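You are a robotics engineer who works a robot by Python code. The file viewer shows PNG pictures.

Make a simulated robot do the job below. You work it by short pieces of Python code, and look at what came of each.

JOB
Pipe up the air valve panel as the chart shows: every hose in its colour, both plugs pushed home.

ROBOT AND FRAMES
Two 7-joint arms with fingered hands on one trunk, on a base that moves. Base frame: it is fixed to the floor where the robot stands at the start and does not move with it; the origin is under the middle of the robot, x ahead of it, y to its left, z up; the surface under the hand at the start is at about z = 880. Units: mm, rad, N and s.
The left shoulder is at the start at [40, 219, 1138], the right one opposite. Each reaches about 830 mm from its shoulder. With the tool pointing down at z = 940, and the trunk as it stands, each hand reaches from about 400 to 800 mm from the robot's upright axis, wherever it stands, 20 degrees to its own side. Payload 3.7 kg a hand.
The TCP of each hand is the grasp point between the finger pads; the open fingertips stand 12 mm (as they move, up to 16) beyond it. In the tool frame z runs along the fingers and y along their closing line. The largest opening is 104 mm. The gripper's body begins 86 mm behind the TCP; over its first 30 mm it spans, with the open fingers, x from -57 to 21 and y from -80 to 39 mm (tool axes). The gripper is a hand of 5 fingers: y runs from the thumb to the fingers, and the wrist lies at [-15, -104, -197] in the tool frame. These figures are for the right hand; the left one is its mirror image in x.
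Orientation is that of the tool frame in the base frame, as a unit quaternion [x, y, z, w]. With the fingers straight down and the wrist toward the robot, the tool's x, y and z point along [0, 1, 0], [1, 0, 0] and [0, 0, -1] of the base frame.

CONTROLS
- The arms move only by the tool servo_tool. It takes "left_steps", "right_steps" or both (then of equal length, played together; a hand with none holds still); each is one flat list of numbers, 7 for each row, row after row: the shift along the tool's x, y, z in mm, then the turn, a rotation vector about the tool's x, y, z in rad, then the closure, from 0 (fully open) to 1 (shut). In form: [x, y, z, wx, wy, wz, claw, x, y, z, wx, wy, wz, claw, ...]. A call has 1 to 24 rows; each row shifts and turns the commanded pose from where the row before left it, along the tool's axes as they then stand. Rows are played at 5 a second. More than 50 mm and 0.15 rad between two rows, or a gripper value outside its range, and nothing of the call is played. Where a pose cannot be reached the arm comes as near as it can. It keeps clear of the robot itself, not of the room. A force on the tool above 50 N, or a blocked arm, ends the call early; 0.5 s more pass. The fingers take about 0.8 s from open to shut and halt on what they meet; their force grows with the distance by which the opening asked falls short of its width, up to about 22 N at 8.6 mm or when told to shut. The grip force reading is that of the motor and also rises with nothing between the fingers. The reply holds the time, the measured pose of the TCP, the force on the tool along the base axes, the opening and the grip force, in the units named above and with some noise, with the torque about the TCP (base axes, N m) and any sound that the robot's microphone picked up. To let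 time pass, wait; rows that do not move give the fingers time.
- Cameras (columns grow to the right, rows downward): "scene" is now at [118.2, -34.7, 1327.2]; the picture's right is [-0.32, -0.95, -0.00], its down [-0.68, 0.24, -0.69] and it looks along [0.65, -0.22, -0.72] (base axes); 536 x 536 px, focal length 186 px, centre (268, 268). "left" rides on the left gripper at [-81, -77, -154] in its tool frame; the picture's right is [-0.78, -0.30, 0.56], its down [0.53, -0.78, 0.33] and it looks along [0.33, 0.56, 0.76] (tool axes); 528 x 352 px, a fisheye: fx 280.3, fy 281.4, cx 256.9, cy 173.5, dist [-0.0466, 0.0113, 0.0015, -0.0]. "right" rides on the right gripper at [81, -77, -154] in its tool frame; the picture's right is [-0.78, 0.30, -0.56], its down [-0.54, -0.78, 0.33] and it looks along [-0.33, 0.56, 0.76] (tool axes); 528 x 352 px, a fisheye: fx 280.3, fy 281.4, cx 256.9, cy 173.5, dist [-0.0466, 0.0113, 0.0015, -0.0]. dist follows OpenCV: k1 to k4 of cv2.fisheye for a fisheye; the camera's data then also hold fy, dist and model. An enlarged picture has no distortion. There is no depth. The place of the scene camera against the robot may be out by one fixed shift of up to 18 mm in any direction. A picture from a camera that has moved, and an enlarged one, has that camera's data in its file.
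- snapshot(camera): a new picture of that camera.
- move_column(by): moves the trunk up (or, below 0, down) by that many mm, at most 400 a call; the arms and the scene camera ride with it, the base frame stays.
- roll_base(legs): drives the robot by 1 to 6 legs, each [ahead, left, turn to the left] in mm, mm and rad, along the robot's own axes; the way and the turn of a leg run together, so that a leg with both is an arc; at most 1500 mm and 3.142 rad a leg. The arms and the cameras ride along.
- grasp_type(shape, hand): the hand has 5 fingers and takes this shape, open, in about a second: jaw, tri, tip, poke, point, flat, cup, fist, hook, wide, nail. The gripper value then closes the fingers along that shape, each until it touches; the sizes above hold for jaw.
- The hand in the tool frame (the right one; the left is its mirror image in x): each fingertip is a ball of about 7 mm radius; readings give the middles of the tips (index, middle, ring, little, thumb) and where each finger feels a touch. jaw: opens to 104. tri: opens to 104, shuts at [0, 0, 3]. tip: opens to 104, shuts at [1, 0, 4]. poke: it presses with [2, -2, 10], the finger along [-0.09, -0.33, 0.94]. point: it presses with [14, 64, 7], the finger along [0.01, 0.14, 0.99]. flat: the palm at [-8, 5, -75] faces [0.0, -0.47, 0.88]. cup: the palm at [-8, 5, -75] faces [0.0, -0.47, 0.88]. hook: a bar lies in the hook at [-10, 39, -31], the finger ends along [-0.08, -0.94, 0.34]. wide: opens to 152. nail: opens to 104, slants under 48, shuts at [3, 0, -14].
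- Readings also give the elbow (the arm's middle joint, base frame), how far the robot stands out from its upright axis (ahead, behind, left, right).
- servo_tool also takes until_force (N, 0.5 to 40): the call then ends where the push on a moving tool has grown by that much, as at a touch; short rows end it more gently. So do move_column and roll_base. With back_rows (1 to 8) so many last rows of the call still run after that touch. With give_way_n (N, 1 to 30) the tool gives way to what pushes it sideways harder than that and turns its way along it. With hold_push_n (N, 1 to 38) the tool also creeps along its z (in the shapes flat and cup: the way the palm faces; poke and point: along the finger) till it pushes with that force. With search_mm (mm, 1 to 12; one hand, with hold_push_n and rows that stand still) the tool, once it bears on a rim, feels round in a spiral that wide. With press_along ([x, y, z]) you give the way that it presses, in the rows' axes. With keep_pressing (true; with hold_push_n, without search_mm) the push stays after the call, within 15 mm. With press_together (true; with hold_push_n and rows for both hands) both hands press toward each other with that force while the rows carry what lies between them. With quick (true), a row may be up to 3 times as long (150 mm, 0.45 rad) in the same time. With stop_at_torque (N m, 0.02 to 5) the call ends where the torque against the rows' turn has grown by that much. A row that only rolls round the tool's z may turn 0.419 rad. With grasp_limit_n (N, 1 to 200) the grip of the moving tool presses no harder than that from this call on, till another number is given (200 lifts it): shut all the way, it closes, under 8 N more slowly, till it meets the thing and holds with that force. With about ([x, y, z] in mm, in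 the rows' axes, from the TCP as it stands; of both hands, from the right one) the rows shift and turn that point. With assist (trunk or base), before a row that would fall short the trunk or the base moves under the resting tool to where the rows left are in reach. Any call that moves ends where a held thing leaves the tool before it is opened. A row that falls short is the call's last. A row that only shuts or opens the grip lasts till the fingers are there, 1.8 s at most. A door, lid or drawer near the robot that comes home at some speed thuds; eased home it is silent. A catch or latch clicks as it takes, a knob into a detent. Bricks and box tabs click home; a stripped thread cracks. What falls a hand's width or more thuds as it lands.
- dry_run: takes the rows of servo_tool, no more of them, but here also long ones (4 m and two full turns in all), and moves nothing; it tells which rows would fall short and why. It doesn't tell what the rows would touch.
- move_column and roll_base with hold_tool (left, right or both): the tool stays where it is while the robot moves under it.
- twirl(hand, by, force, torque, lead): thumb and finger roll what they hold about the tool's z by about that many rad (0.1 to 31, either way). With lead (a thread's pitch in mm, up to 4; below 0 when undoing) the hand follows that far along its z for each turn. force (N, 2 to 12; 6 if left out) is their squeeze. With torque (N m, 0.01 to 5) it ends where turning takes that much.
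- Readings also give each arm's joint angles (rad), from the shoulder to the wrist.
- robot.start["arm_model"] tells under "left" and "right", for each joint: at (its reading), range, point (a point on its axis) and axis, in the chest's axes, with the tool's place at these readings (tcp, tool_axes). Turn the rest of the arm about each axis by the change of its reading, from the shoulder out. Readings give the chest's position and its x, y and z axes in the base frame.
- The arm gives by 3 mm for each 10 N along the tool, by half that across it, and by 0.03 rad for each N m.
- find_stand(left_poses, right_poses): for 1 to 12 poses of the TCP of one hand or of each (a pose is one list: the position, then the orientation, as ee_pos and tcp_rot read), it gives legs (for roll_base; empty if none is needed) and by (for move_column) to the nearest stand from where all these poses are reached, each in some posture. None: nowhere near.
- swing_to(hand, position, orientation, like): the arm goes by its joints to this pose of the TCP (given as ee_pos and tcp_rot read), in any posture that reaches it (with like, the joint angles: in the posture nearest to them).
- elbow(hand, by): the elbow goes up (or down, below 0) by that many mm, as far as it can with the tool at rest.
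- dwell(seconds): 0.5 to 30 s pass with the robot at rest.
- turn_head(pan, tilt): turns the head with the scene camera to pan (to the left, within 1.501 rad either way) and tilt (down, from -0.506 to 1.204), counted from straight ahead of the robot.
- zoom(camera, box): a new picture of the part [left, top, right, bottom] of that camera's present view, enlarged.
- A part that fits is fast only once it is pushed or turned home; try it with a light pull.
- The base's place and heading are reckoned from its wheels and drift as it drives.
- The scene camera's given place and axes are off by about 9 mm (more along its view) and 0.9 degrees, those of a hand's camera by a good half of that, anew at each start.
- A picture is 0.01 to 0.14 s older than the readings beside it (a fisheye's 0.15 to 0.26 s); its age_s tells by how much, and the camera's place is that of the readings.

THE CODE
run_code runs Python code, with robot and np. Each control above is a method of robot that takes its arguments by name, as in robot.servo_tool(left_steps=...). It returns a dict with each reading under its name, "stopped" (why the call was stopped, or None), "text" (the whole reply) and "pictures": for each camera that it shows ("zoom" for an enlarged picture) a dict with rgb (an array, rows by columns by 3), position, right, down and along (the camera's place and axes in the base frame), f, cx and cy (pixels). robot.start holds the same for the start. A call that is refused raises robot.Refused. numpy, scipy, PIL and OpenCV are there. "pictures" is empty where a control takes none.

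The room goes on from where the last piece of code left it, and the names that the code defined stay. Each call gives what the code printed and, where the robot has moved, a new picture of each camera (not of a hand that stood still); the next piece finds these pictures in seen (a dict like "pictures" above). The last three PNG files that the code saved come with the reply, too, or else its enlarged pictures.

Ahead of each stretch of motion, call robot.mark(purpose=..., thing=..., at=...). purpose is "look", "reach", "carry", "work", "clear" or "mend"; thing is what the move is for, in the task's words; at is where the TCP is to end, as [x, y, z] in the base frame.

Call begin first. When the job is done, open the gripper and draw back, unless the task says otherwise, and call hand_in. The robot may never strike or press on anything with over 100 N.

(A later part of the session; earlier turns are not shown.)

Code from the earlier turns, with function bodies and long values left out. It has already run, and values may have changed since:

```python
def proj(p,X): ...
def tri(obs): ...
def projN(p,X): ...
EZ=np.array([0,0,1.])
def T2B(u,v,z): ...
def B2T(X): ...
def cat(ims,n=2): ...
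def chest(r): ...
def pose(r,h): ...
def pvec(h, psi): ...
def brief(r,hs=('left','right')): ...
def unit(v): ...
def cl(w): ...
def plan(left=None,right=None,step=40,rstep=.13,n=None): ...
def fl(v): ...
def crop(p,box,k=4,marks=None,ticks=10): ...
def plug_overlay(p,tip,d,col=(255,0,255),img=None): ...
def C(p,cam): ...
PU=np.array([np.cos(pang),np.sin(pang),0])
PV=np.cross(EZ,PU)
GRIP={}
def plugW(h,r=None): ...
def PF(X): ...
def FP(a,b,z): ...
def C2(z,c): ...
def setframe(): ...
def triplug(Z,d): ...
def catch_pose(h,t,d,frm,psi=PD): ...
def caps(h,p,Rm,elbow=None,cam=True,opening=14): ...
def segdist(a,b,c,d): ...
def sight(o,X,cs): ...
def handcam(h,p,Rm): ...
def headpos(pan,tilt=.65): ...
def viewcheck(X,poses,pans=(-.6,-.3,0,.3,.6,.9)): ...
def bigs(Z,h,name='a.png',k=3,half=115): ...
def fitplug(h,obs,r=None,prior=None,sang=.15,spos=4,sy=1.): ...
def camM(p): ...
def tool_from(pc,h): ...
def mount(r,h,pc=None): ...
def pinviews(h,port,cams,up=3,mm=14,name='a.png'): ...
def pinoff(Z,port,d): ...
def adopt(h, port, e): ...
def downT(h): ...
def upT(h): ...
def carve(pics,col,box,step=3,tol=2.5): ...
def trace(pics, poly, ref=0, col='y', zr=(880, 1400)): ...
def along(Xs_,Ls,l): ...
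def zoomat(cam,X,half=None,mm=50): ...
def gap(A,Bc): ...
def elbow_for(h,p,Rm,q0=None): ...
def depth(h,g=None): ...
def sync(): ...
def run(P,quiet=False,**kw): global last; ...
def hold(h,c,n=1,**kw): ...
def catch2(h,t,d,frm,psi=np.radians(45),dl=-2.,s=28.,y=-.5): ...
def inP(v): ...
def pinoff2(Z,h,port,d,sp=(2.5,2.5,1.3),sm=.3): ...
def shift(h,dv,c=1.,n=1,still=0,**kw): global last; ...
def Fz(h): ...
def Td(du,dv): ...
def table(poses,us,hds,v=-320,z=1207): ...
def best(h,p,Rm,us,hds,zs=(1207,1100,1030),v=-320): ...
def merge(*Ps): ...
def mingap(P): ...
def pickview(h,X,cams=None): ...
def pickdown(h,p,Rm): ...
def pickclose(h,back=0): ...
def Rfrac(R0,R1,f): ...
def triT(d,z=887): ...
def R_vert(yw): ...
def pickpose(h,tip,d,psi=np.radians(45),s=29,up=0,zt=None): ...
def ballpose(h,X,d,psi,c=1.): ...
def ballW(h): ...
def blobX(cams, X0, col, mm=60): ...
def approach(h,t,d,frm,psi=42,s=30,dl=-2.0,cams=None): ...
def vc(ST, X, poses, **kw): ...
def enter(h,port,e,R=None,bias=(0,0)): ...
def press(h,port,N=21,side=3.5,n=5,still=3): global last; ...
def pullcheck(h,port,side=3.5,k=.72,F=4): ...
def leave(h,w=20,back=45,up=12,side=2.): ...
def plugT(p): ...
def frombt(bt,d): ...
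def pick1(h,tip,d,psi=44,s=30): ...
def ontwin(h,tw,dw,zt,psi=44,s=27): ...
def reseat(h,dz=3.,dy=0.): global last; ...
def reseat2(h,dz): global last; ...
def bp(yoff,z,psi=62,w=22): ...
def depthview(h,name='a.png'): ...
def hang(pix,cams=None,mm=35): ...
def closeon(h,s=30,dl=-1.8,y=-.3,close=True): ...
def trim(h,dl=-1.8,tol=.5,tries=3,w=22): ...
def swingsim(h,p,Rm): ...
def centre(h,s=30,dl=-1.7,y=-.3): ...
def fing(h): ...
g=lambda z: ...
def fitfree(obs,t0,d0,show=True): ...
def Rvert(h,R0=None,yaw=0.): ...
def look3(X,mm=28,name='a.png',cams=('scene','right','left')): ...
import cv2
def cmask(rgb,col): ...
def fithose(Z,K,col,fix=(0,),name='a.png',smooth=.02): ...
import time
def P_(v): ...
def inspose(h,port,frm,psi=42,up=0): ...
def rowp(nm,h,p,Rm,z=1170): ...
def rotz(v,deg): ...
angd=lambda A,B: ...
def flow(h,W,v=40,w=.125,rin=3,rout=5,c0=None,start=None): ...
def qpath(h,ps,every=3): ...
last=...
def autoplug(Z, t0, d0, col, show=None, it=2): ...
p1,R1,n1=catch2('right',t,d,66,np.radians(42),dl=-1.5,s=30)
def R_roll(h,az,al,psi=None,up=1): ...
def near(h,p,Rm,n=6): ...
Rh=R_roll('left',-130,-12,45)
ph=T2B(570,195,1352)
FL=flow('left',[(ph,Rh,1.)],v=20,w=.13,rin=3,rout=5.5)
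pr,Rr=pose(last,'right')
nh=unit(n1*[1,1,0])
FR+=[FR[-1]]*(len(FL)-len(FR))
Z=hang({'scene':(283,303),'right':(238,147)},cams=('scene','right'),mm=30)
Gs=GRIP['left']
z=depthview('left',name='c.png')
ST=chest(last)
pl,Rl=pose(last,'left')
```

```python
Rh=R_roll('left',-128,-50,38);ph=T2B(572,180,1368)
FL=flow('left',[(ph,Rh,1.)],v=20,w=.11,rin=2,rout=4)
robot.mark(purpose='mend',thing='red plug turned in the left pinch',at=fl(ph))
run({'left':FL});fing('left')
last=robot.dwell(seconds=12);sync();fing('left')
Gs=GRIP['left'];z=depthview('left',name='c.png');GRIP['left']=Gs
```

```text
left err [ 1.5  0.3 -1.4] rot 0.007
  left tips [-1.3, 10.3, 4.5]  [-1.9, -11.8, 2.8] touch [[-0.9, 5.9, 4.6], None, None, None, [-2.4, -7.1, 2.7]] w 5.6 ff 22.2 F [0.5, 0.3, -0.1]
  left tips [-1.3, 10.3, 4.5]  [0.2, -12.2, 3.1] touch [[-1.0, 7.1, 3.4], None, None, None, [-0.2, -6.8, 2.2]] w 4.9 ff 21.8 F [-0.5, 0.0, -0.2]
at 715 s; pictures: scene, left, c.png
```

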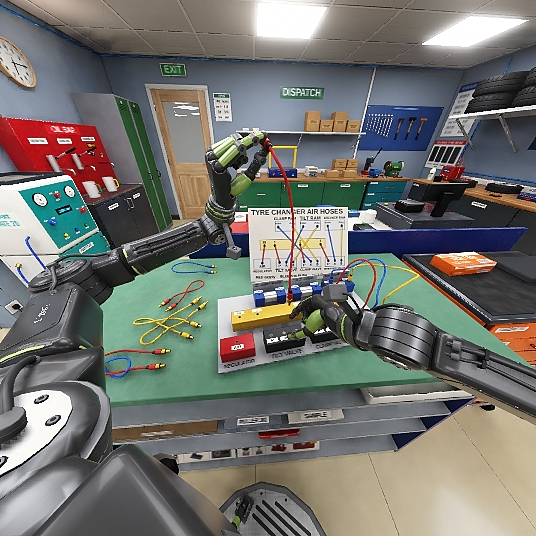

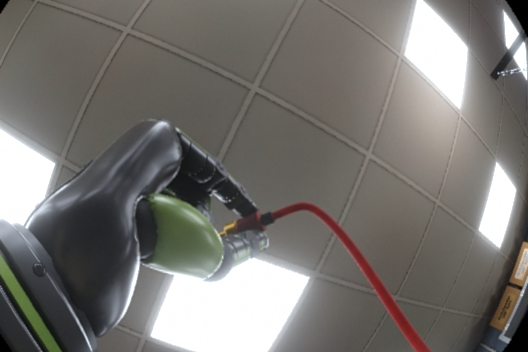

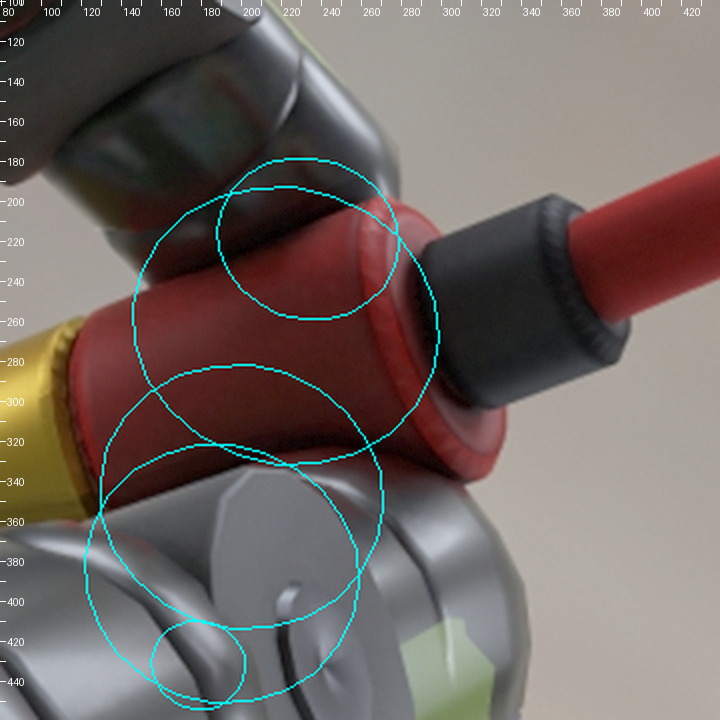

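```python
fitplug('left',[(z,'left',47,(368,240)),(z,'left',39,(290,270)),(z,'left',21,(128,312))],prior=(np.array([26.,0,-12]),pvec('left',np.radians(115))),sy=.7,sang=.8);depth('left')
last=robot.dwell(seconds=25);sync();fing('left')
Gs=GRIP['left'];z=depthview('left',name='c.png');GRIP['left']=Gs
```

```text
left tip [28.7  6.3 -2.1] centre [-0.5 -0.4  0.3] y0 -0.4 psi 94.6 side 12.9 res/sigma [ 0.   0.2  0.1 -0.3 -0.1  0.1]
   left depth offset -3.5 (+ is outward), grip 30.3 from tip, y -0.5
  left tips [-1.3, 10.3, 4.5]  [-1.6, -12.0, 3.2] touch [[-1.8, 5.9, 3.3], None, None, None, [-1.0, -7.0, 2.9]] w 5.0 ff 22.0 F [-0.1, 1.3, 0.0]
at 742 s; pictures: scene, c.png
```

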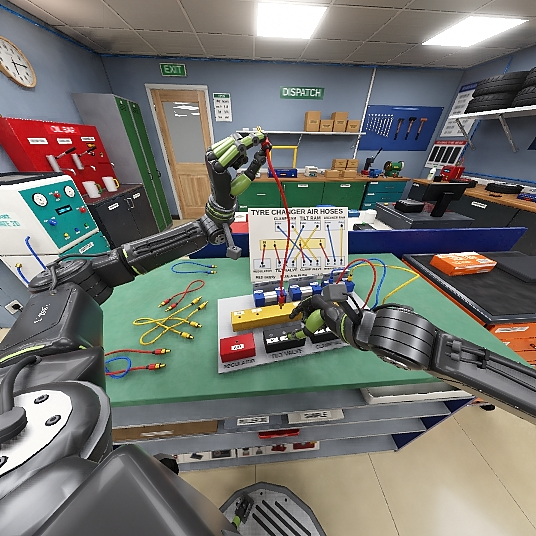

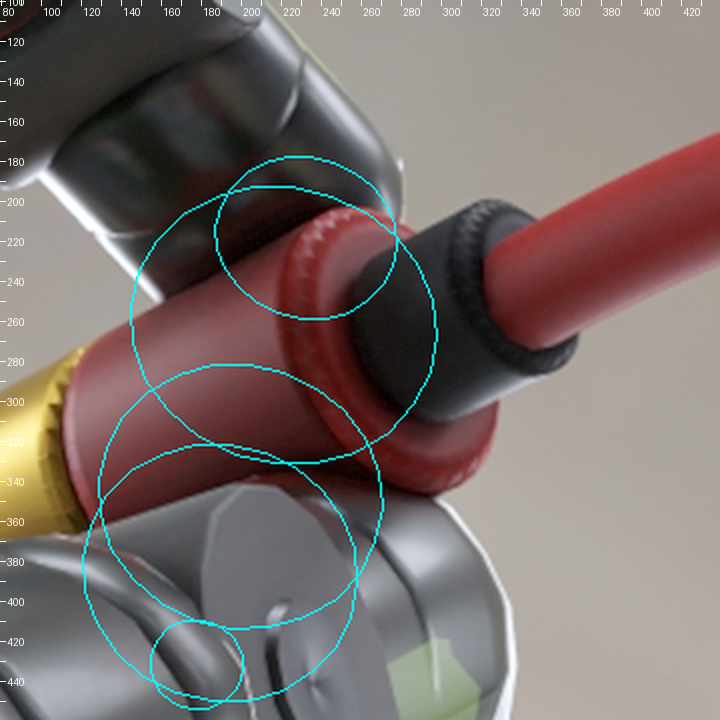

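```python
fitplug('left',[(z,'left',47,(334,243)),(z,'left',39,(268,274)),(z,'left',21,(150,324))],prior=(np.array([28.,4,6]),pvec('left',np.radians(80))),sy=.7,sang=.8);depth('left')
t,d=plugW('left');im=plug_overlay(C2(z,'left'),t,d,col=(0,255,255));crop(g(dict(z,rgb=np.array(im))),(40,100,400,460),2).save('c.png')
```

```text
left tip [28.1  6.4  8.5] centre [-0.  -0.8  0.9] y0 -0.7 psi 74.9 side 13.7 res/sigma [-0.2  0.1  0.3 -0.3 -0.1 -0. ]
   left depth offset -2.9 (+ is outward), grip 29.6 from tip, y -0.7
at 742 s; pictures: c.png
```

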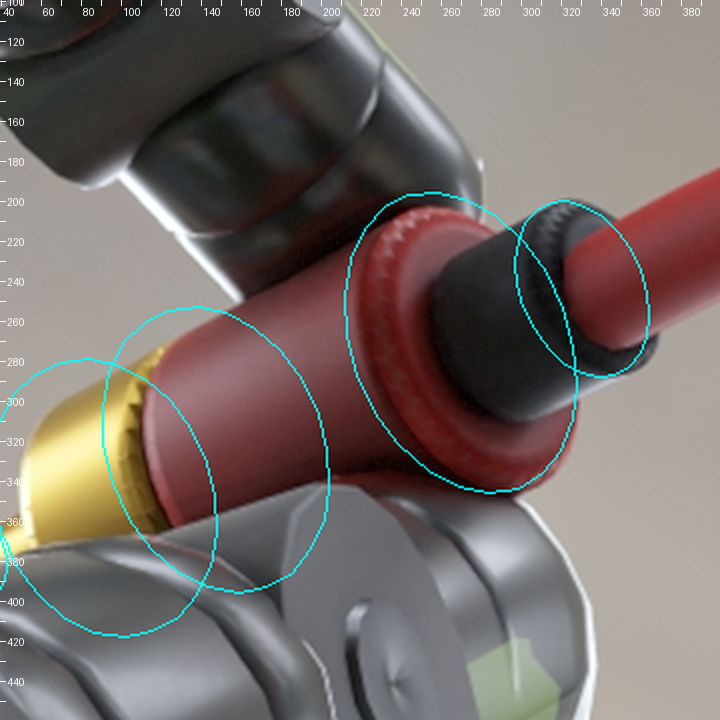

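```python
from scipy.optimize import minimize
TH=np.linspace(0,2*np.pi,20,endpoint=False)
def _hull(pc,t,d,s0,s1,r,a,b):
    X=np.vstack([t-s*d+r*(np.cos(TH)[:,None]*a+np.sin(TH)[:,None]*b) for s in(s0,s1)])
    return cv2.convexHull(np.round(projN(pc,X)*16).astype(np.int32))
def pmaps(rgb,col):
    hsv=cv2.cvtColor(np.ascontiguousarray(cv2.GaussianBlur(rgb,(0,0),.8)),cv2.COLOR_RGB2HSV).astype(np.float32);H,S,V=hsv[...,0],hsv[...,1],hsv[...,2]
    if col=='r': m=((H<9)|(H>170))&(S>70)&(V>35)
    elif col=='b': m=(H>100)&(H<122)&(S>90)&(V>45)
    else: m=(H>19)&(H<30)&(S>110)&(V>70)
    br=(H>12)&(H<30)&(S>90)&(V>45);dk=(V<75)&(S<90)
    f=lambda x,w:cv2.GaussianBlur(np.where(x,1.,-w).astype(np.float32),(0,0),1.5)
    return f(m,.6),f(br,.4)*.5,f(dk,.4)*.7
def autofit(Z,t0,d0,col,h=None,rng=0,free=True,name=None,sy=None):
    D=[]
    for c,z in Z.items():
        pc=C2(z,c) if c==h else C(z,c);sc=pc['f']/((t0-pc['position'])@pc['along']);D.append((pc,pmaps(z['rgb'],col),sc))
    a0=unit(np.cross(d0,[.3,.9,.2]));b0=np.cross(d0,a0)
    def mk(x):
        d=unit(d0+(x[3]*a0+x[4]*b0)/15);return t0-30*d0+x[:3]+30*d,d
    def lab(pc,t,d,shape):
        a=unit(np.cross(d,a0));b=np.cross(d,a);L=np.zeros(shape,np.uint8);parts=[(0,13.5,2.7,2),(13.5,21,7,2),(21,39,7,1),(39,47,4.4,3),(47,62,3,4)]
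        if (pc['position']-t+30*d)@d>0: parts=parts[::-1]
        for s0,s1,r,k in parts: cv2.fillConvexPoly(L,_hull(pc,t,d,s0,s1,r,a,b),k,shift=4)
        return L
    def cost(x):
        t,d=mk(x);o=0
        for pc,M,sc in D:
            L=lab(pc,t,d,M[0].shape);s2=(pc['f']/((t-30*d-pc['position'])@pc['along']))**2
            o-=(M[0][L==1].sum()+M[1][L==2].sum()+M[2][L==3].sum())/s2
        return o+.02*(x[3]**2+x[4]**2)
    x=np.zeros(5);f=cost(x)
    for st in([6]*bool(rng)+[3,1.5,.7,.3]):
        for it in range(8):
            imp=False
            for i in range(5 if free and st<4 else 3):
                for sg in(1,-1):
                    y=x.copy();y[i]+=sg*st;fy=cost(y)
                    if fy<f-1e-3: x,f,imp=y,fy,True;break
            if not imp: break
    t,d=mk(x)
    if name: cat([plug_overlay(pc,t,d,col=(0,255,255)) for pc,_,_ in D],len(D)).save(name)
    print('auto centre',np.round(PF(t-30*d),1),'dir',np.round([d@PU,d@PV],2),'score %.0f'%-f);return t,d
t0_=time.time();t,d=autofit(Z,FP(121,4,1010),-EZ,'r',rng=1,name='a.png');print(time.time()-t0_)
```

```text
auto centre [ 129.7   19.7 1025.9] dir [ 0.  -0.2] score 648
1.3656108379364014
at 742 s; pictures: a.png
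```

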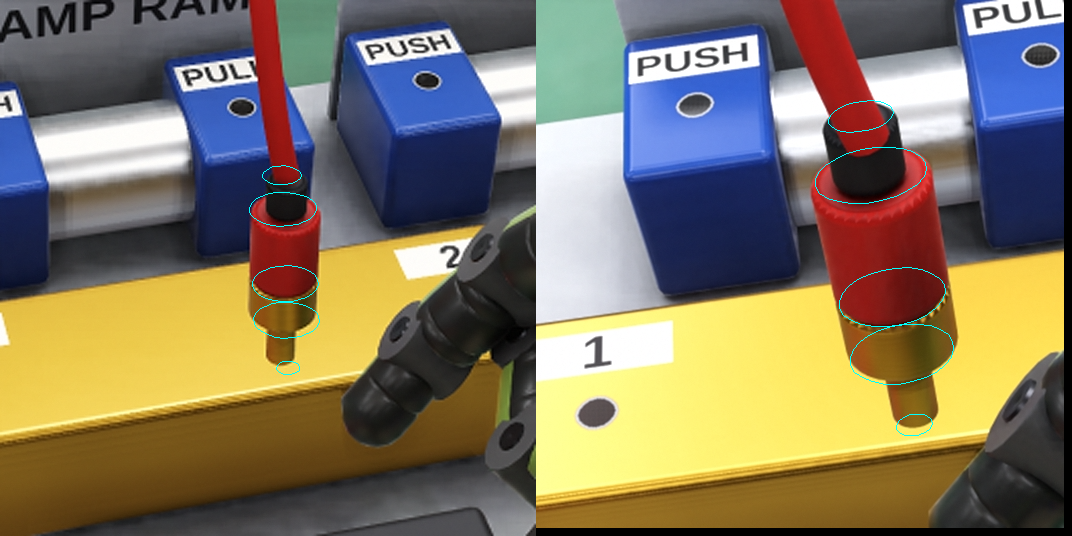

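```python
def autofit(Z,t0,d0,col,h=None,rng=0,free=True,name=None,quiet=False):
    D=[];vs=0
    for c,z in Z.items():
        pc=C2(z,c) if c==h else C(z,c);sc=pc['f']/((t0-30*d0-pc['position'])@pc['along']);D.append((pc,pmaps(z['rgb'],col),sc));vs=vs+unit(t0-30*d0-pc['position'])*sc**2
    v=unit(vs);e1=unit(np.cross(v,d0+.01));E=np.array([e1,np.cross(v,e1),2.5*v]);a0=e1-d0*(e1@d0);b0=np.cross(d0,a0)
    def mk(x):
        d=unit(d0+(x[3]*a0+x[4]*b0)/15);return t0-30*d0+x[:3]@E+30*d,d
    def lab(pc,t,d,shape):
        a=unit(np.cross(d,a0));b=np.cross(d,a);L=np.zeros(shape,np.uint8);parts=[(0,13.5,2.7,2),(13.5,21,7,2),(21,39,7,1),(39,47,4.4,3),(47,62,3,4)]
        if (pc['position']-t+30*d)@d>0: parts=parts[::-1]
        for s0,s1,r,k in parts: cv2.fillConvexPoly(L,_hull(pc,t,d,s0,s1,r,a,b),k,shift=4)
        return L
    W=[np.stack([np.zeros_like(M[0]),*M,np.zeros_like(M[0])]).reshape(5,-1) for _,M,_ in D]
    def cost(x):
        t,d=mk(x);o=0
        for (pc,M,sc),w in zip(D,W):
            L=lab(pc,t,d,M[0].shape).ravel();i=np.flatnonzero(L);o-=w[L[i],i].sum()/sc**2
        return o+.02*(x[3]**2+x[4]**2)
    x=np.zeros(5);f=cost(x)
    for st in([8,4]*bool(rng)+[2,1,.5,.25]):
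        for it in range(8):
            imp=False;xs=x.copy()
            for i in range(5 if free and st<3 else 3):
                for sg in(1,-1):
                    y=x.copy();y[i]+=sg*st;fy=cost(y)
                    if fy<f-1e-3: x,f,imp=y,fy,True;break
            if not imp: break
            y=2*x-xs;fy=cost(y)
            if fy<f: x,f=y,fy
    t,d=mk(x)
    if name: cat([plug_overlay(pc,t,d,col=(0,255,255)) for pc,_,_ in D],len(D)).save(name)
    if not quiet: print('auto centre',np.round(PF(t-30*d),1),'dir %.2f %.2f'%(d@PU,d@PV),'score %.0f'%-f)
    return t,d
t0_=time.time();t,d=autofit(Z,FP(121,4,1010),-EZ,'r',rng=1,name='a.png');print(time.time()-t0_)
t,d=autofit(Z,FP(112,10,1000),-EZ,'r',rng=1)
```

```text
auto centre [ 129.7   18.9 1026.8] dir -0.00 -0.23 score 564
1.0964226722717285
auto centre [ 129.3   17.  1025.8] dir -0.11 -0.71 score 588
at 742 s; pictures: a.png
```

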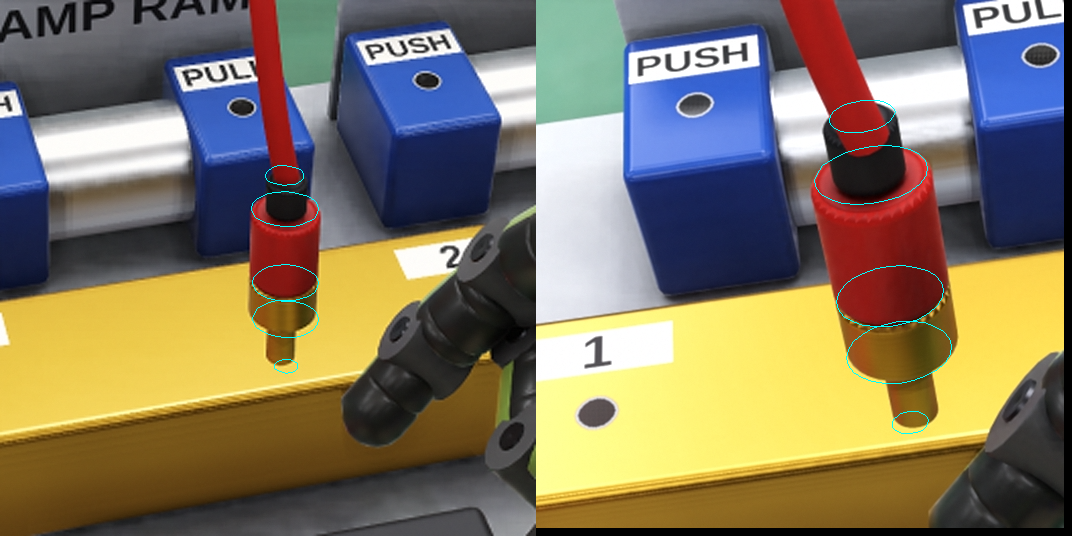

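```python
TILTW=1.2
def autofit(Z,t0,d0,col,h=None,rng=0,free=True,name=None,quiet=False):
    D=[];vs=0
    for c,z in Z.items():
        pc=C2(z,c) if c==h else C(z,c);sc=pc['f']/((t0-30*d0-pc['position'])@pc['along']);D.append((pc,pmaps(z['rgb'],col),sc));vs=vs+unit(t0-30*d0-pc['position'])*sc**2
    v=unit(vs);e1=unit(np.cross(v,d0+.01));E=np.array([e1,np.cross(v,e1),2.5*v]);a0=e1-d0*(e1@d0);b0=np.cross(d0,a0)
    def mk(x):
        d=unit(d0+(x[3]*a0+x[4]*b0)/15);return t0-30*d0+x[:3]@E+30*d,d
    def lab(pc,t,d,shape):
        a=unit(np.cross(d,a0));b=np.cross(d,a);L=np.zeros(shape,np.uint8);parts=[(0,13.5,2.7,2),(13.5,21,7,2),(21,39,7,1),(39,47,4.4,3),(47,62,3,4)]
        if (pc['position']-t+30*d)@d>0: parts=parts[::-1]
        for s0,s1,r,k in parts: cv2.fillConvexPoly(L,_hull(pc,t,d,s0,s1,r,a,b),k,shift=4)
        return L
    W=[np.stack([np.zeros_like(M[0]),*M,np.zeros_like(M[0])]).reshape(5,-1) for _,M,_ in D]
    def cost(x):
        t,d=mk(x);o=0
        for (pc,M,sc),w in zip(D,W):
            L=lab(pc,t,d,M[0].shape).ravel();i=np.flatnonzero(L);o-=w[L[i],i].sum()/sc**2
        return o+.3*x[3]**2+TILTW*x[4]**2
    x=np.zeros(5);f=cost(x)
    for st in([8,4]*bool(rng)+[2,1,.5,.25]):
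        for it in range(6):
            imp=False;xs=x.copy()
            for i in range(5 if free and st<3 else 3):
                for sg in(1,-1):
                    y=x.copy();y[i]+=sg*st;fy=cost(y)
                    if fy<f-1e-3: x,f,imp=y,fy,True;break
            if not imp: break
            y=2*x-xs;fy=cost(y)
            if fy<f: x,f=y,fy
    t,d=mk(x)
    if name: cat([plug_overlay(pc,t,d,col=(0,255,255)) for pc,_,_ in D],len(D)).save(name)
    if not quiet: print('auto centre',np.round(PF(t-30*d),1),'dir %.2f %.2f'%(d@PU,d@PV),'score %.0f'%-f)
    return t,d
def blob(Z,X0,col):
    o=[]
    for c,z in Z.items():
        pc=C(z,c);sc=pc['f']/((X0-pc['position'])@pc['along']);k=int(9.5*sc)|1
        m=cv2.morphologyEx((pmaps(z['rgb'],col)[0]>0).astype(np.uint8),cv2.MORPH_OPEN,cv2.getStructuringElement(cv2.MORPH_ELLIPSE,(k,k)))
        n,lb,stt,cen=cv2.connectedComponentsWithStats(m);u0=proj(pc,X0)
        cand=[(np.linalg.norm(cen[i]-u0),i) for i in range(1,n) if 90<stt[i,4]/sc**2<520]
        if cand: o.append((pc,*cen[min(cand)[1]]))
    if len(o)<2: print('blob: not found');return None
    X,e=tri(o);return X
def shoot(X,cams,mm=30): return {c:zoomat(c,X,mm=mm) for c in cams}
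Xg=FP(105,10,1010);Za=shoot(Xg,('scene','right'),45);Xb=blob(Za,Xg,'r');print(PF(Xb))
t,d=autofit(Za,Xb-31*EZ,-EZ,'r',name='a.png');print(Za['scene'].keys())
Zb=shoot(Xb,('scene','right'),30);tb,db=autofit(Zb,t,d,'r',name='b.png')
```

```text
[ 109.6   -5.7 1050.8]
auto centre [ 110.    -4.5 1053.6] dir -0.05 -0.12 score 562
dict_keys(['position', 'right', 'down', 'along', 'f', 'cx', 'cy', 'age_s', 'rgb'])
auto centre [ 109.6   -0.2 1050.8] dir -0.06 -0.20 score 543
at 749 s; pictures: a.png, b.png
```

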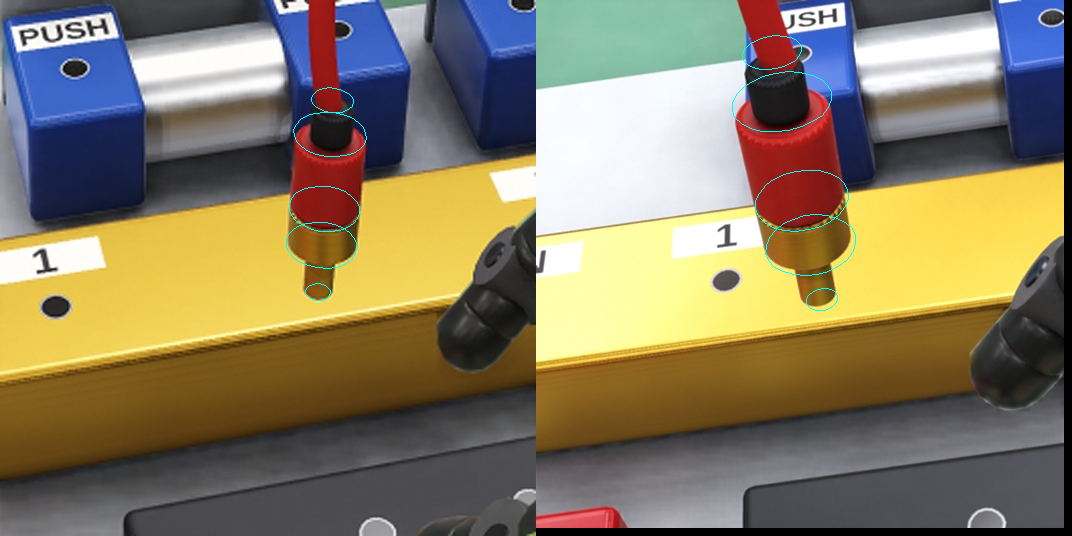

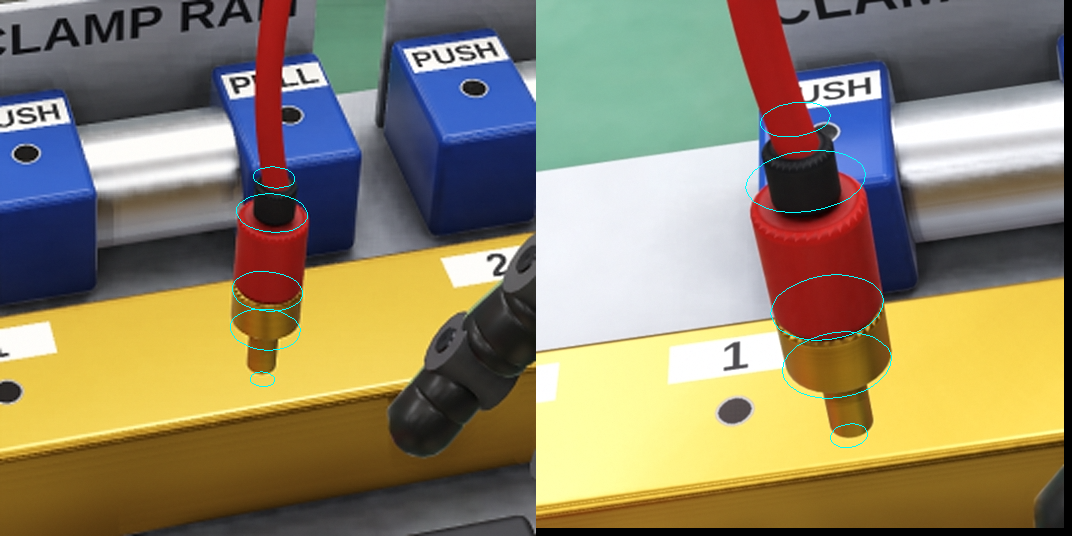

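```python
t,d=fitfree([(Zb['scene'],'scene',0,(261,368),.6),(Zb['scene'],'scene',47,(275,187),.6),(Zb['scene'],'scene',39,(273,219),.6),(Zb['right'],'right',0,(316,425),.4),(Zb['right'],'right',47,(263,152),.4),(Zb['right'],'right',39,(271,205),.4)],tb,-EZ)
d=unit(d-EZ);
p1,R1,n1=catch2('right',t,d,66,np.radians(44),dl=-1.0,s=30)
P=plan(right=[(p1-26*n1,R1,cl(36)),(p1,R1,cl(30)),(p1,R1,cl(30))],step=26)
robot.mark(purpose='reach',thing='hanging red plug for P2',at=fl(p1))
run(P)
Z=shoot(t-26*d,('scene','right'),26);tw,dw_=plugW('right')
cat([crop(g(dict(z,rgb=np.array(plug_overlay(C2(z,c) if c=='right' else C(z,c),tw,dw_,col=(0,255,255))))),(60,40,460,480),2,ticks=20) for c,z in Z.items()],2).save('a.png');fing('right')
```

```text
tip [ 108.1   -2.1 1019.1] dir [-0.1 -0.1 -1. ] res [-1.   1.4  0.6  2.   0.2  2.   0.6 -0.7 -0.7 -1.7  0.2 -1.2]
   right err [1.2 0.6 0.6] rot 0.001
  right tips [-0.5, 21.7, 3.4]  [-0.9, -22.6, 2.7] touch None w 29.4 ff 0.1 F [0.2, 0.7, -0.1]
at 753 s; pictures: scene, right, a.png
```

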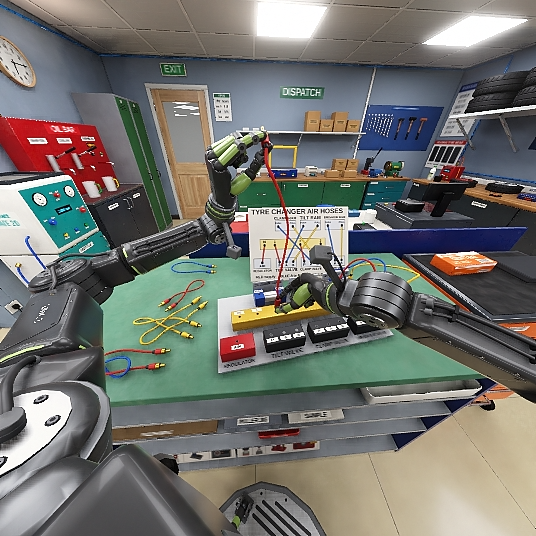

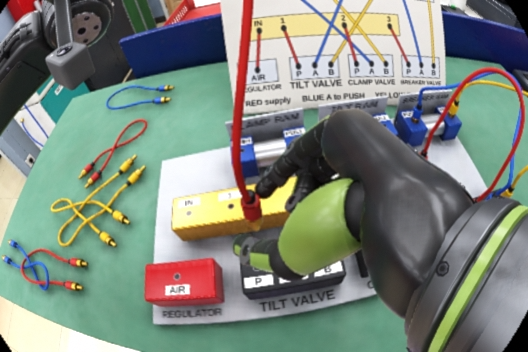

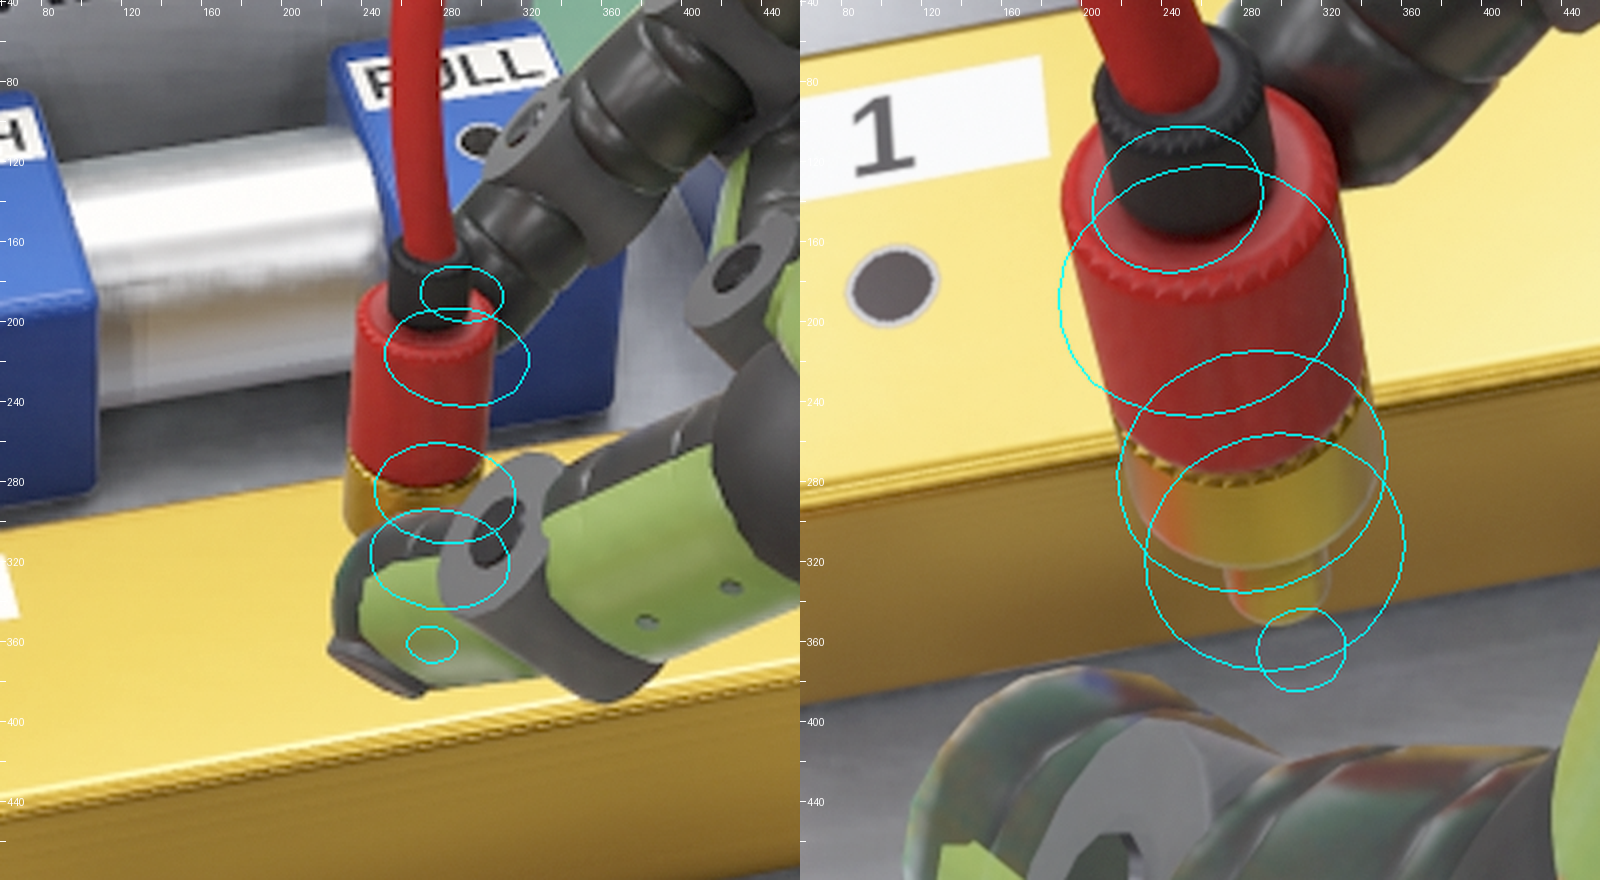

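```python
G0=GRIP['right']
fitplug('right',[(Z['scene'],'scene',47,(269,165)),(Z['scene'],'scene',39,(267,198)),(Z['right'],'right',47,(248,85)),(Z['right'],'right',39,(259,136)),(Z['right'],'right',21,(280,227)),(Z['right'],'right',0,(298,333))],sy=6,spos=8);depth('right')
tm,dm=plugW('right');print('manual',PF(tm-30*dm),np.round([dm@PU,dm@PV],2))
_pm=pmaps
def pmaps(rgb,col):
    a,b,c=_pm(rgb,col);return a,b*0,c
t0_=time.time();ta,da=autofit(Z,tm+3*PU,dm,'r',h='right',free=False,name='a.png');print(time.time()-t0_)
p,Rm=pose(last,'right');depth('right',(Rm.T@(ta-p),Rm.T@da));AB=tm-ta;print(AB)
```

```text
right tip [-20.7   4.3  28.8] centre [1.  6.6 8.2] y0 -0.5 psi 46.4 side -4.5 res/sigma [ 0.6  0.5  0.8  0.5 -1.3 -0.9 -1.1 -1.  -0.6  0.   0.2 -0.1]
   right depth offset 3.4 (+ is outward), grip 32.2 from tip, y 6.8
manual [ 108.9    7.5 1046.5] [-0.  -0.1]
auto centre [ 109.7    7.5 1048. ] dir -0.02 -0.11 score 435
0.8319330215454102
   right depth offset 2.7 (+ is outward), grip 30.8 from tip, y 6.9
[-0.8  0.1 -1.5]
at 753 s; pictures: a.png
```

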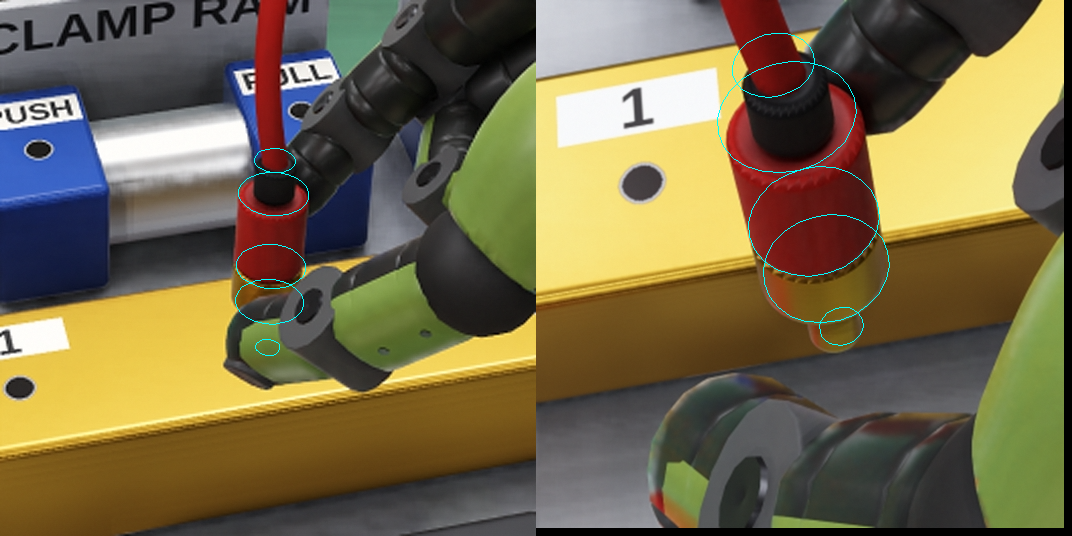

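```python
pr,Rr=pose(last,'right');nh=unit(n1*[1,1,0])
robot.mark(purpose='mend',thing='hanging red plug for P2',at=fl(pr-22*nh))
run({'right':[(pr-10*nh+3*Rr[:,1],Rr,cl(36)),(pr-22*nh+8*Rr[:,1],Rr,cl(36))]})
last=robot.dwell(seconds=30);sync();fing('left')
Xg=FP(108,25,1040);Za=shoot(Xg,('scene','right'),45);Xb=blob(Za,Xg,'r');ta,da=autofit(Za,Xb-31*EZ,dm,'r',h='right',free=False,name='a.png')
Gs=GRIP['left'];z=depthview('left',name='c.png');GRIP['left']=Gs
Za=shoot(Xg,('scene','right'),45);ta,da=autofit(Za,ta,dm,'r',h='right',free=False)
```

```text
right err [ 1.2 -0.   0.4] rot 0.002
  left tips [-1.6, 10.2, 4.1]  [0.6, -12.1, 3.2] touch [[-1.2, 6.6, 3.6], None, None, None, [0.4, -7.9, 2.8]] w 5.4 ff 21.8 F [-0.5, -0.5, -1.5]
auto centre [  83.1  -12.5 1069.2] dir -0.02 -0.11 score 265
auto centre [  76.2  -28.8 1095. ] dir -0.02 -0.11 score 151
at 792 s; pictures: scene, right, a.png, c.png
```

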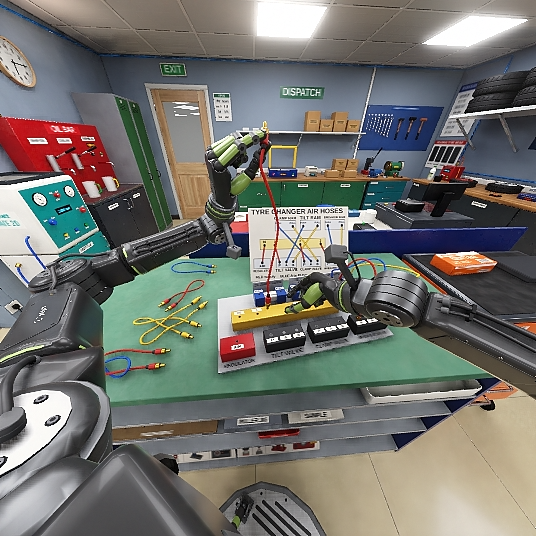

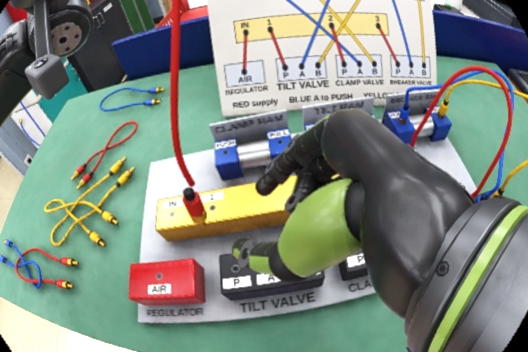

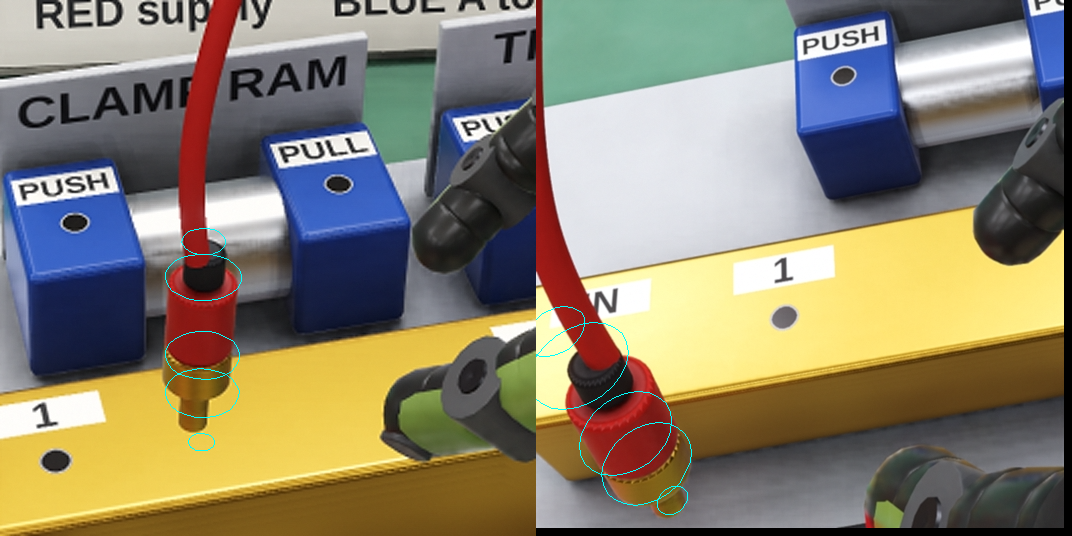

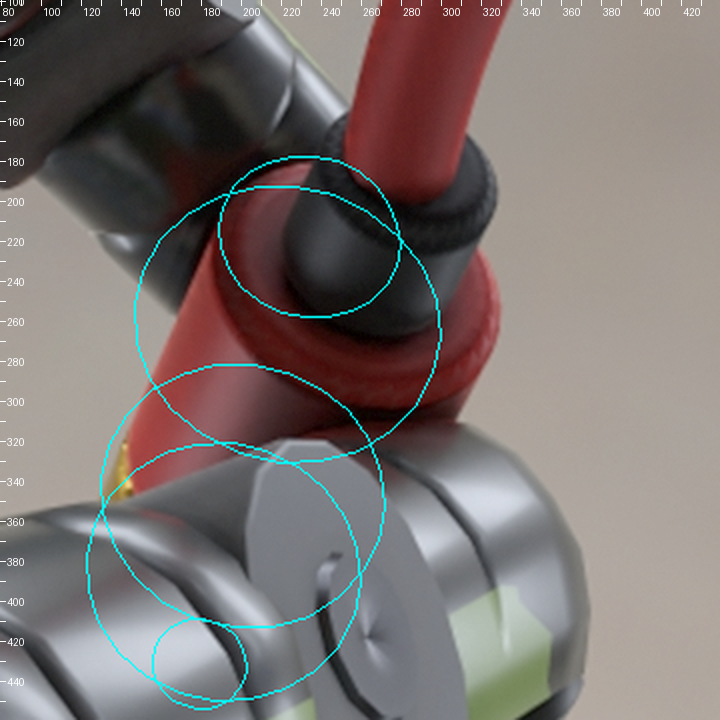

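```python
fitplug('left',[(z,'left',47,(279,188)),(z,'left',39,(252,241)),(z,'left',21,(206,322))],prior=(np.array([22.,2,22]),pvec('left',np.radians(50))),sy=.7,sang=.5);depth('left')
last=robot.dwell(seconds=4);sync();fing('left')
Xg=FP(80,5,1045);L_=[]
for k in range(3):
    Za=shoot(Xg,('scene','right'),45);Xb=blob(Za,Xg,'r');print(None if Xb is None else PF(Xb));L_.append(Za)
    if Xb is not None: Xg=Xb
cat([crop(g(z_),(0,0,520,520),1,ticks=20) for z_ in Za.values()],2).save('a.png')
```

```text
left tip [21.   0.  19.7] centre [-2.4 -0.6  1. ] y0 -0.8 psi 51.3 side 1.3 res/sigma [-0.1  0.3  0.2 -0.3  0.   0.3]
   left depth offset -1.1 (+ is outward), grip 26.8 from tip, y -0.6
  left tips [-2.3, 10.5, 3.4]  [-2.2, -12.8, 3.1] touch [[-1.3, 7.0, 3.4], None, None, None, [-1.7, -7.4, 2.6]] w 6.4 ff 22.1 F [0.6, -0.1, -0.5]
[  82.9   13.8 1038.2]
[  82.9   13.9 1038.2]
[  83.    13.9 1038.1]
at 799 s; pictures: scene, a.png
```

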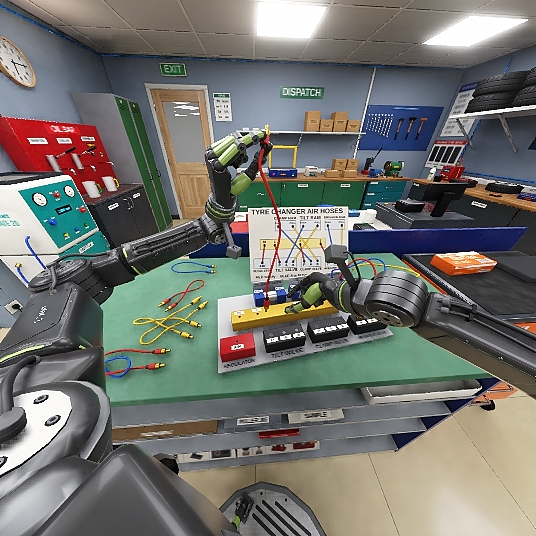

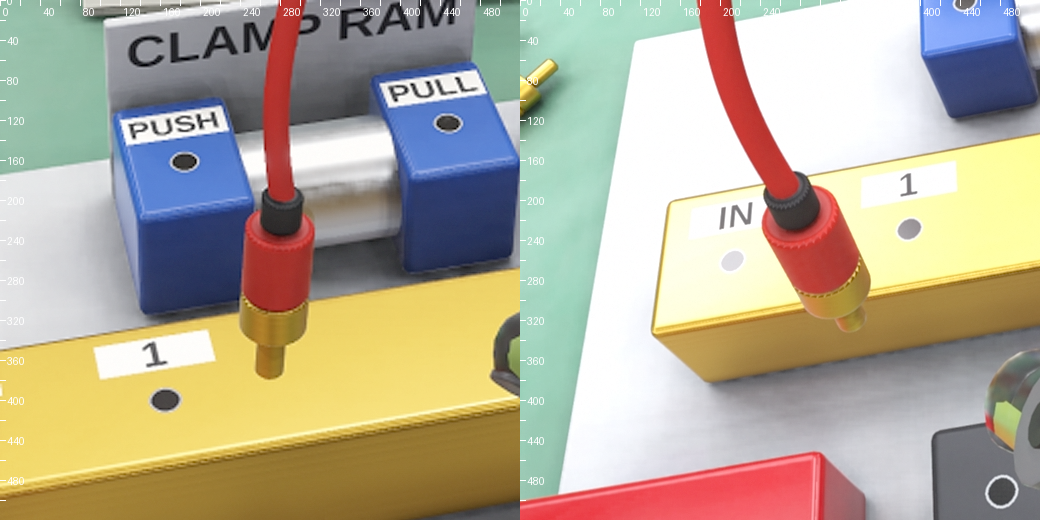

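```python
Z=Za
t,d=fitfree([(Z['scene'],'scene',0,(269,372),.6),(Z['scene'],'scene',47,(283,198),.6),(Z['scene'],'scene',39,(280,228),.6),(Z['right'],'right',0,(330,317),.4),(Z['right'],'right',47,(267,190),.4),(Z['right'],'right',39,(281,215),.4)],Xb-31*EZ,-EZ)
p1,R1,n1=catch2('right',t,d,66,np.radians(44),dl=-1.5,s=30)
P=plan(right=[(p1-22*n1,R1,cl(36)),(p1,R1,cl(30)),(p1,R1,cl(30))],step=24)
robot.mark(purpose='reach',thing='hanging red plug for P2',at=fl(p1))
run(P)
def catchview(h,cams,mm=26):
    tw,dw_=plugW(h);Z=shoot(tw-26*dw_,cams,mm);k=2 if len(cams)<3 else 1
    box=(60,40,460,480) if k==2 else (0,0,520,520)
    cat([crop(g(dict(z,rgb=np.array(plug_overlay(C2(z,c) if c==h else C(z,c),tw,dw_,col=(0,255,255))))),box,k,ticks=20) for c,z in Z.items()],len(Z)).save('a.png');fing(h);return Z
Z=catchview('right',('scene','right'))
```

```text
tip [  80.5   13.9 1010.3] dir [-0.1 -0.  -1. ] res [-0.7  0.5  0.8  0.4  0.7  0.7  0.5 -0.1 -0.2 -0.4 -0.9 -0.5]
   right err [-1.8 -0.5  0.3] rot 0.007
  right tips [1.1, 19.5, 2.7]  [-0.7, -20.9, 2.0] touch None w 30.4 ff 0.1 F [-0.9, -0.6, 0.0]
at 802 s; pictures: scene, right, a.png
```

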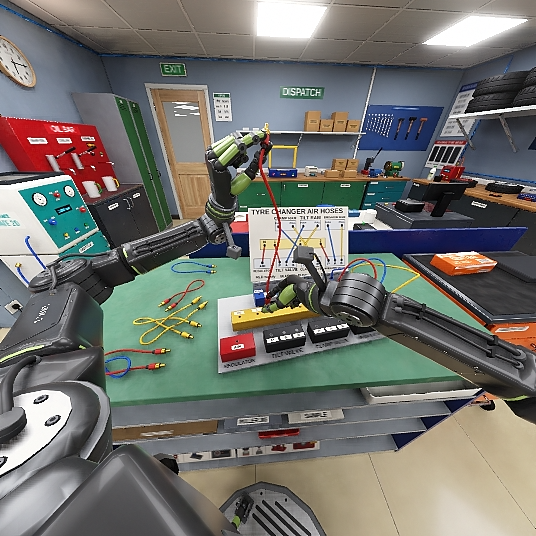

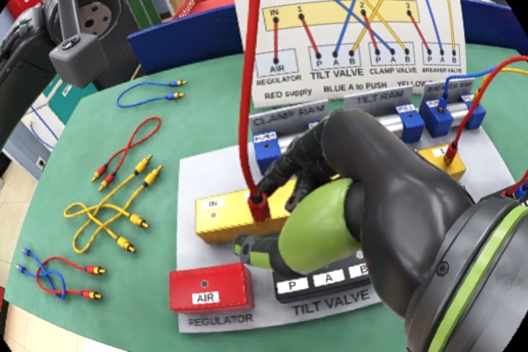

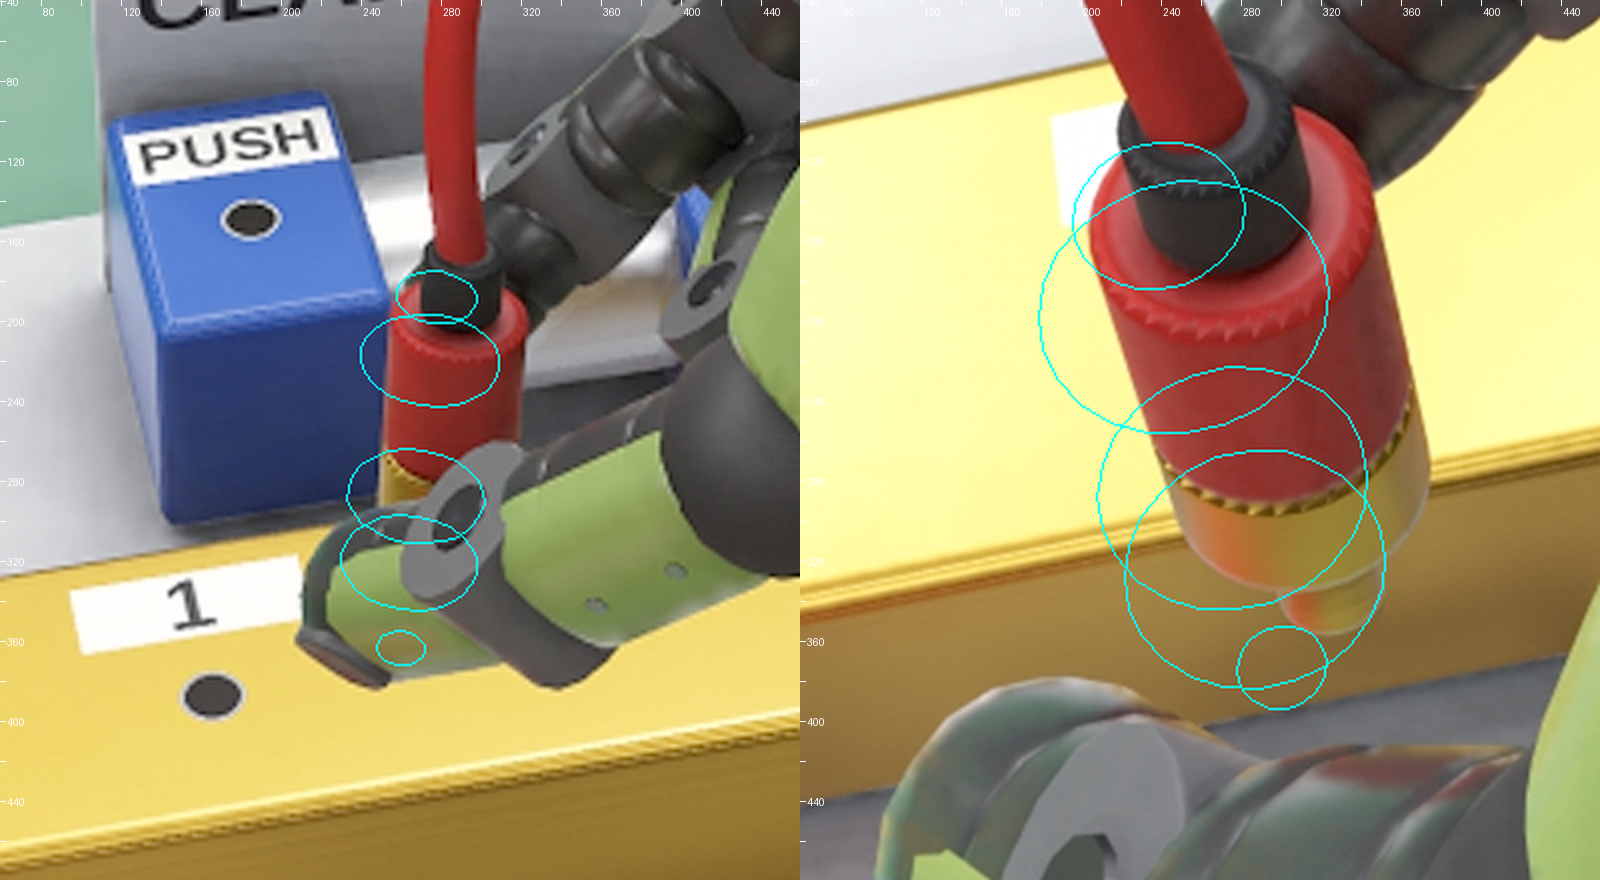

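```python
fitplug('right',[(Z['scene'],'scene',47,(290,168)),(Z['scene'],'scene',39,(289,199)),(Z['right'],'right',47,(262,101)),(Z['right'],'right',39,(275,150)),(Z['right'],'right',21,(302,239)),(Z['right'],'right',0,(324,336))],sy=6,spos=8)
centre('right',s=30,dl=-1.7)
Z=catchview('right',('scene','right'))
```

```text
right tip [-20.7   3.3  20.7] centre [ 0.3  3.  -0.7] y0 -0.7 psi 44.6 side 0.5 res/sigma [ 0.3 -0.1 -0.3 -0.   0.1  0.1  0.  -0.1 -0.1  0.3  0.2 -0.1]
   right depth offset -3.3 (+ is outward), grip 27.1 from tip, y 3.1
   right depth offset -0.1 (+ is outward), grip 29.7 from tip, y -1.1
  right tips [0.1, 17.7, 4.0]  [-0.5, -18.0, 2.2] touch None w 24.0 ff 2.9 F [0.4, 0.3, -0.2]
at 802 s; pictures: scene, right, a.png
```

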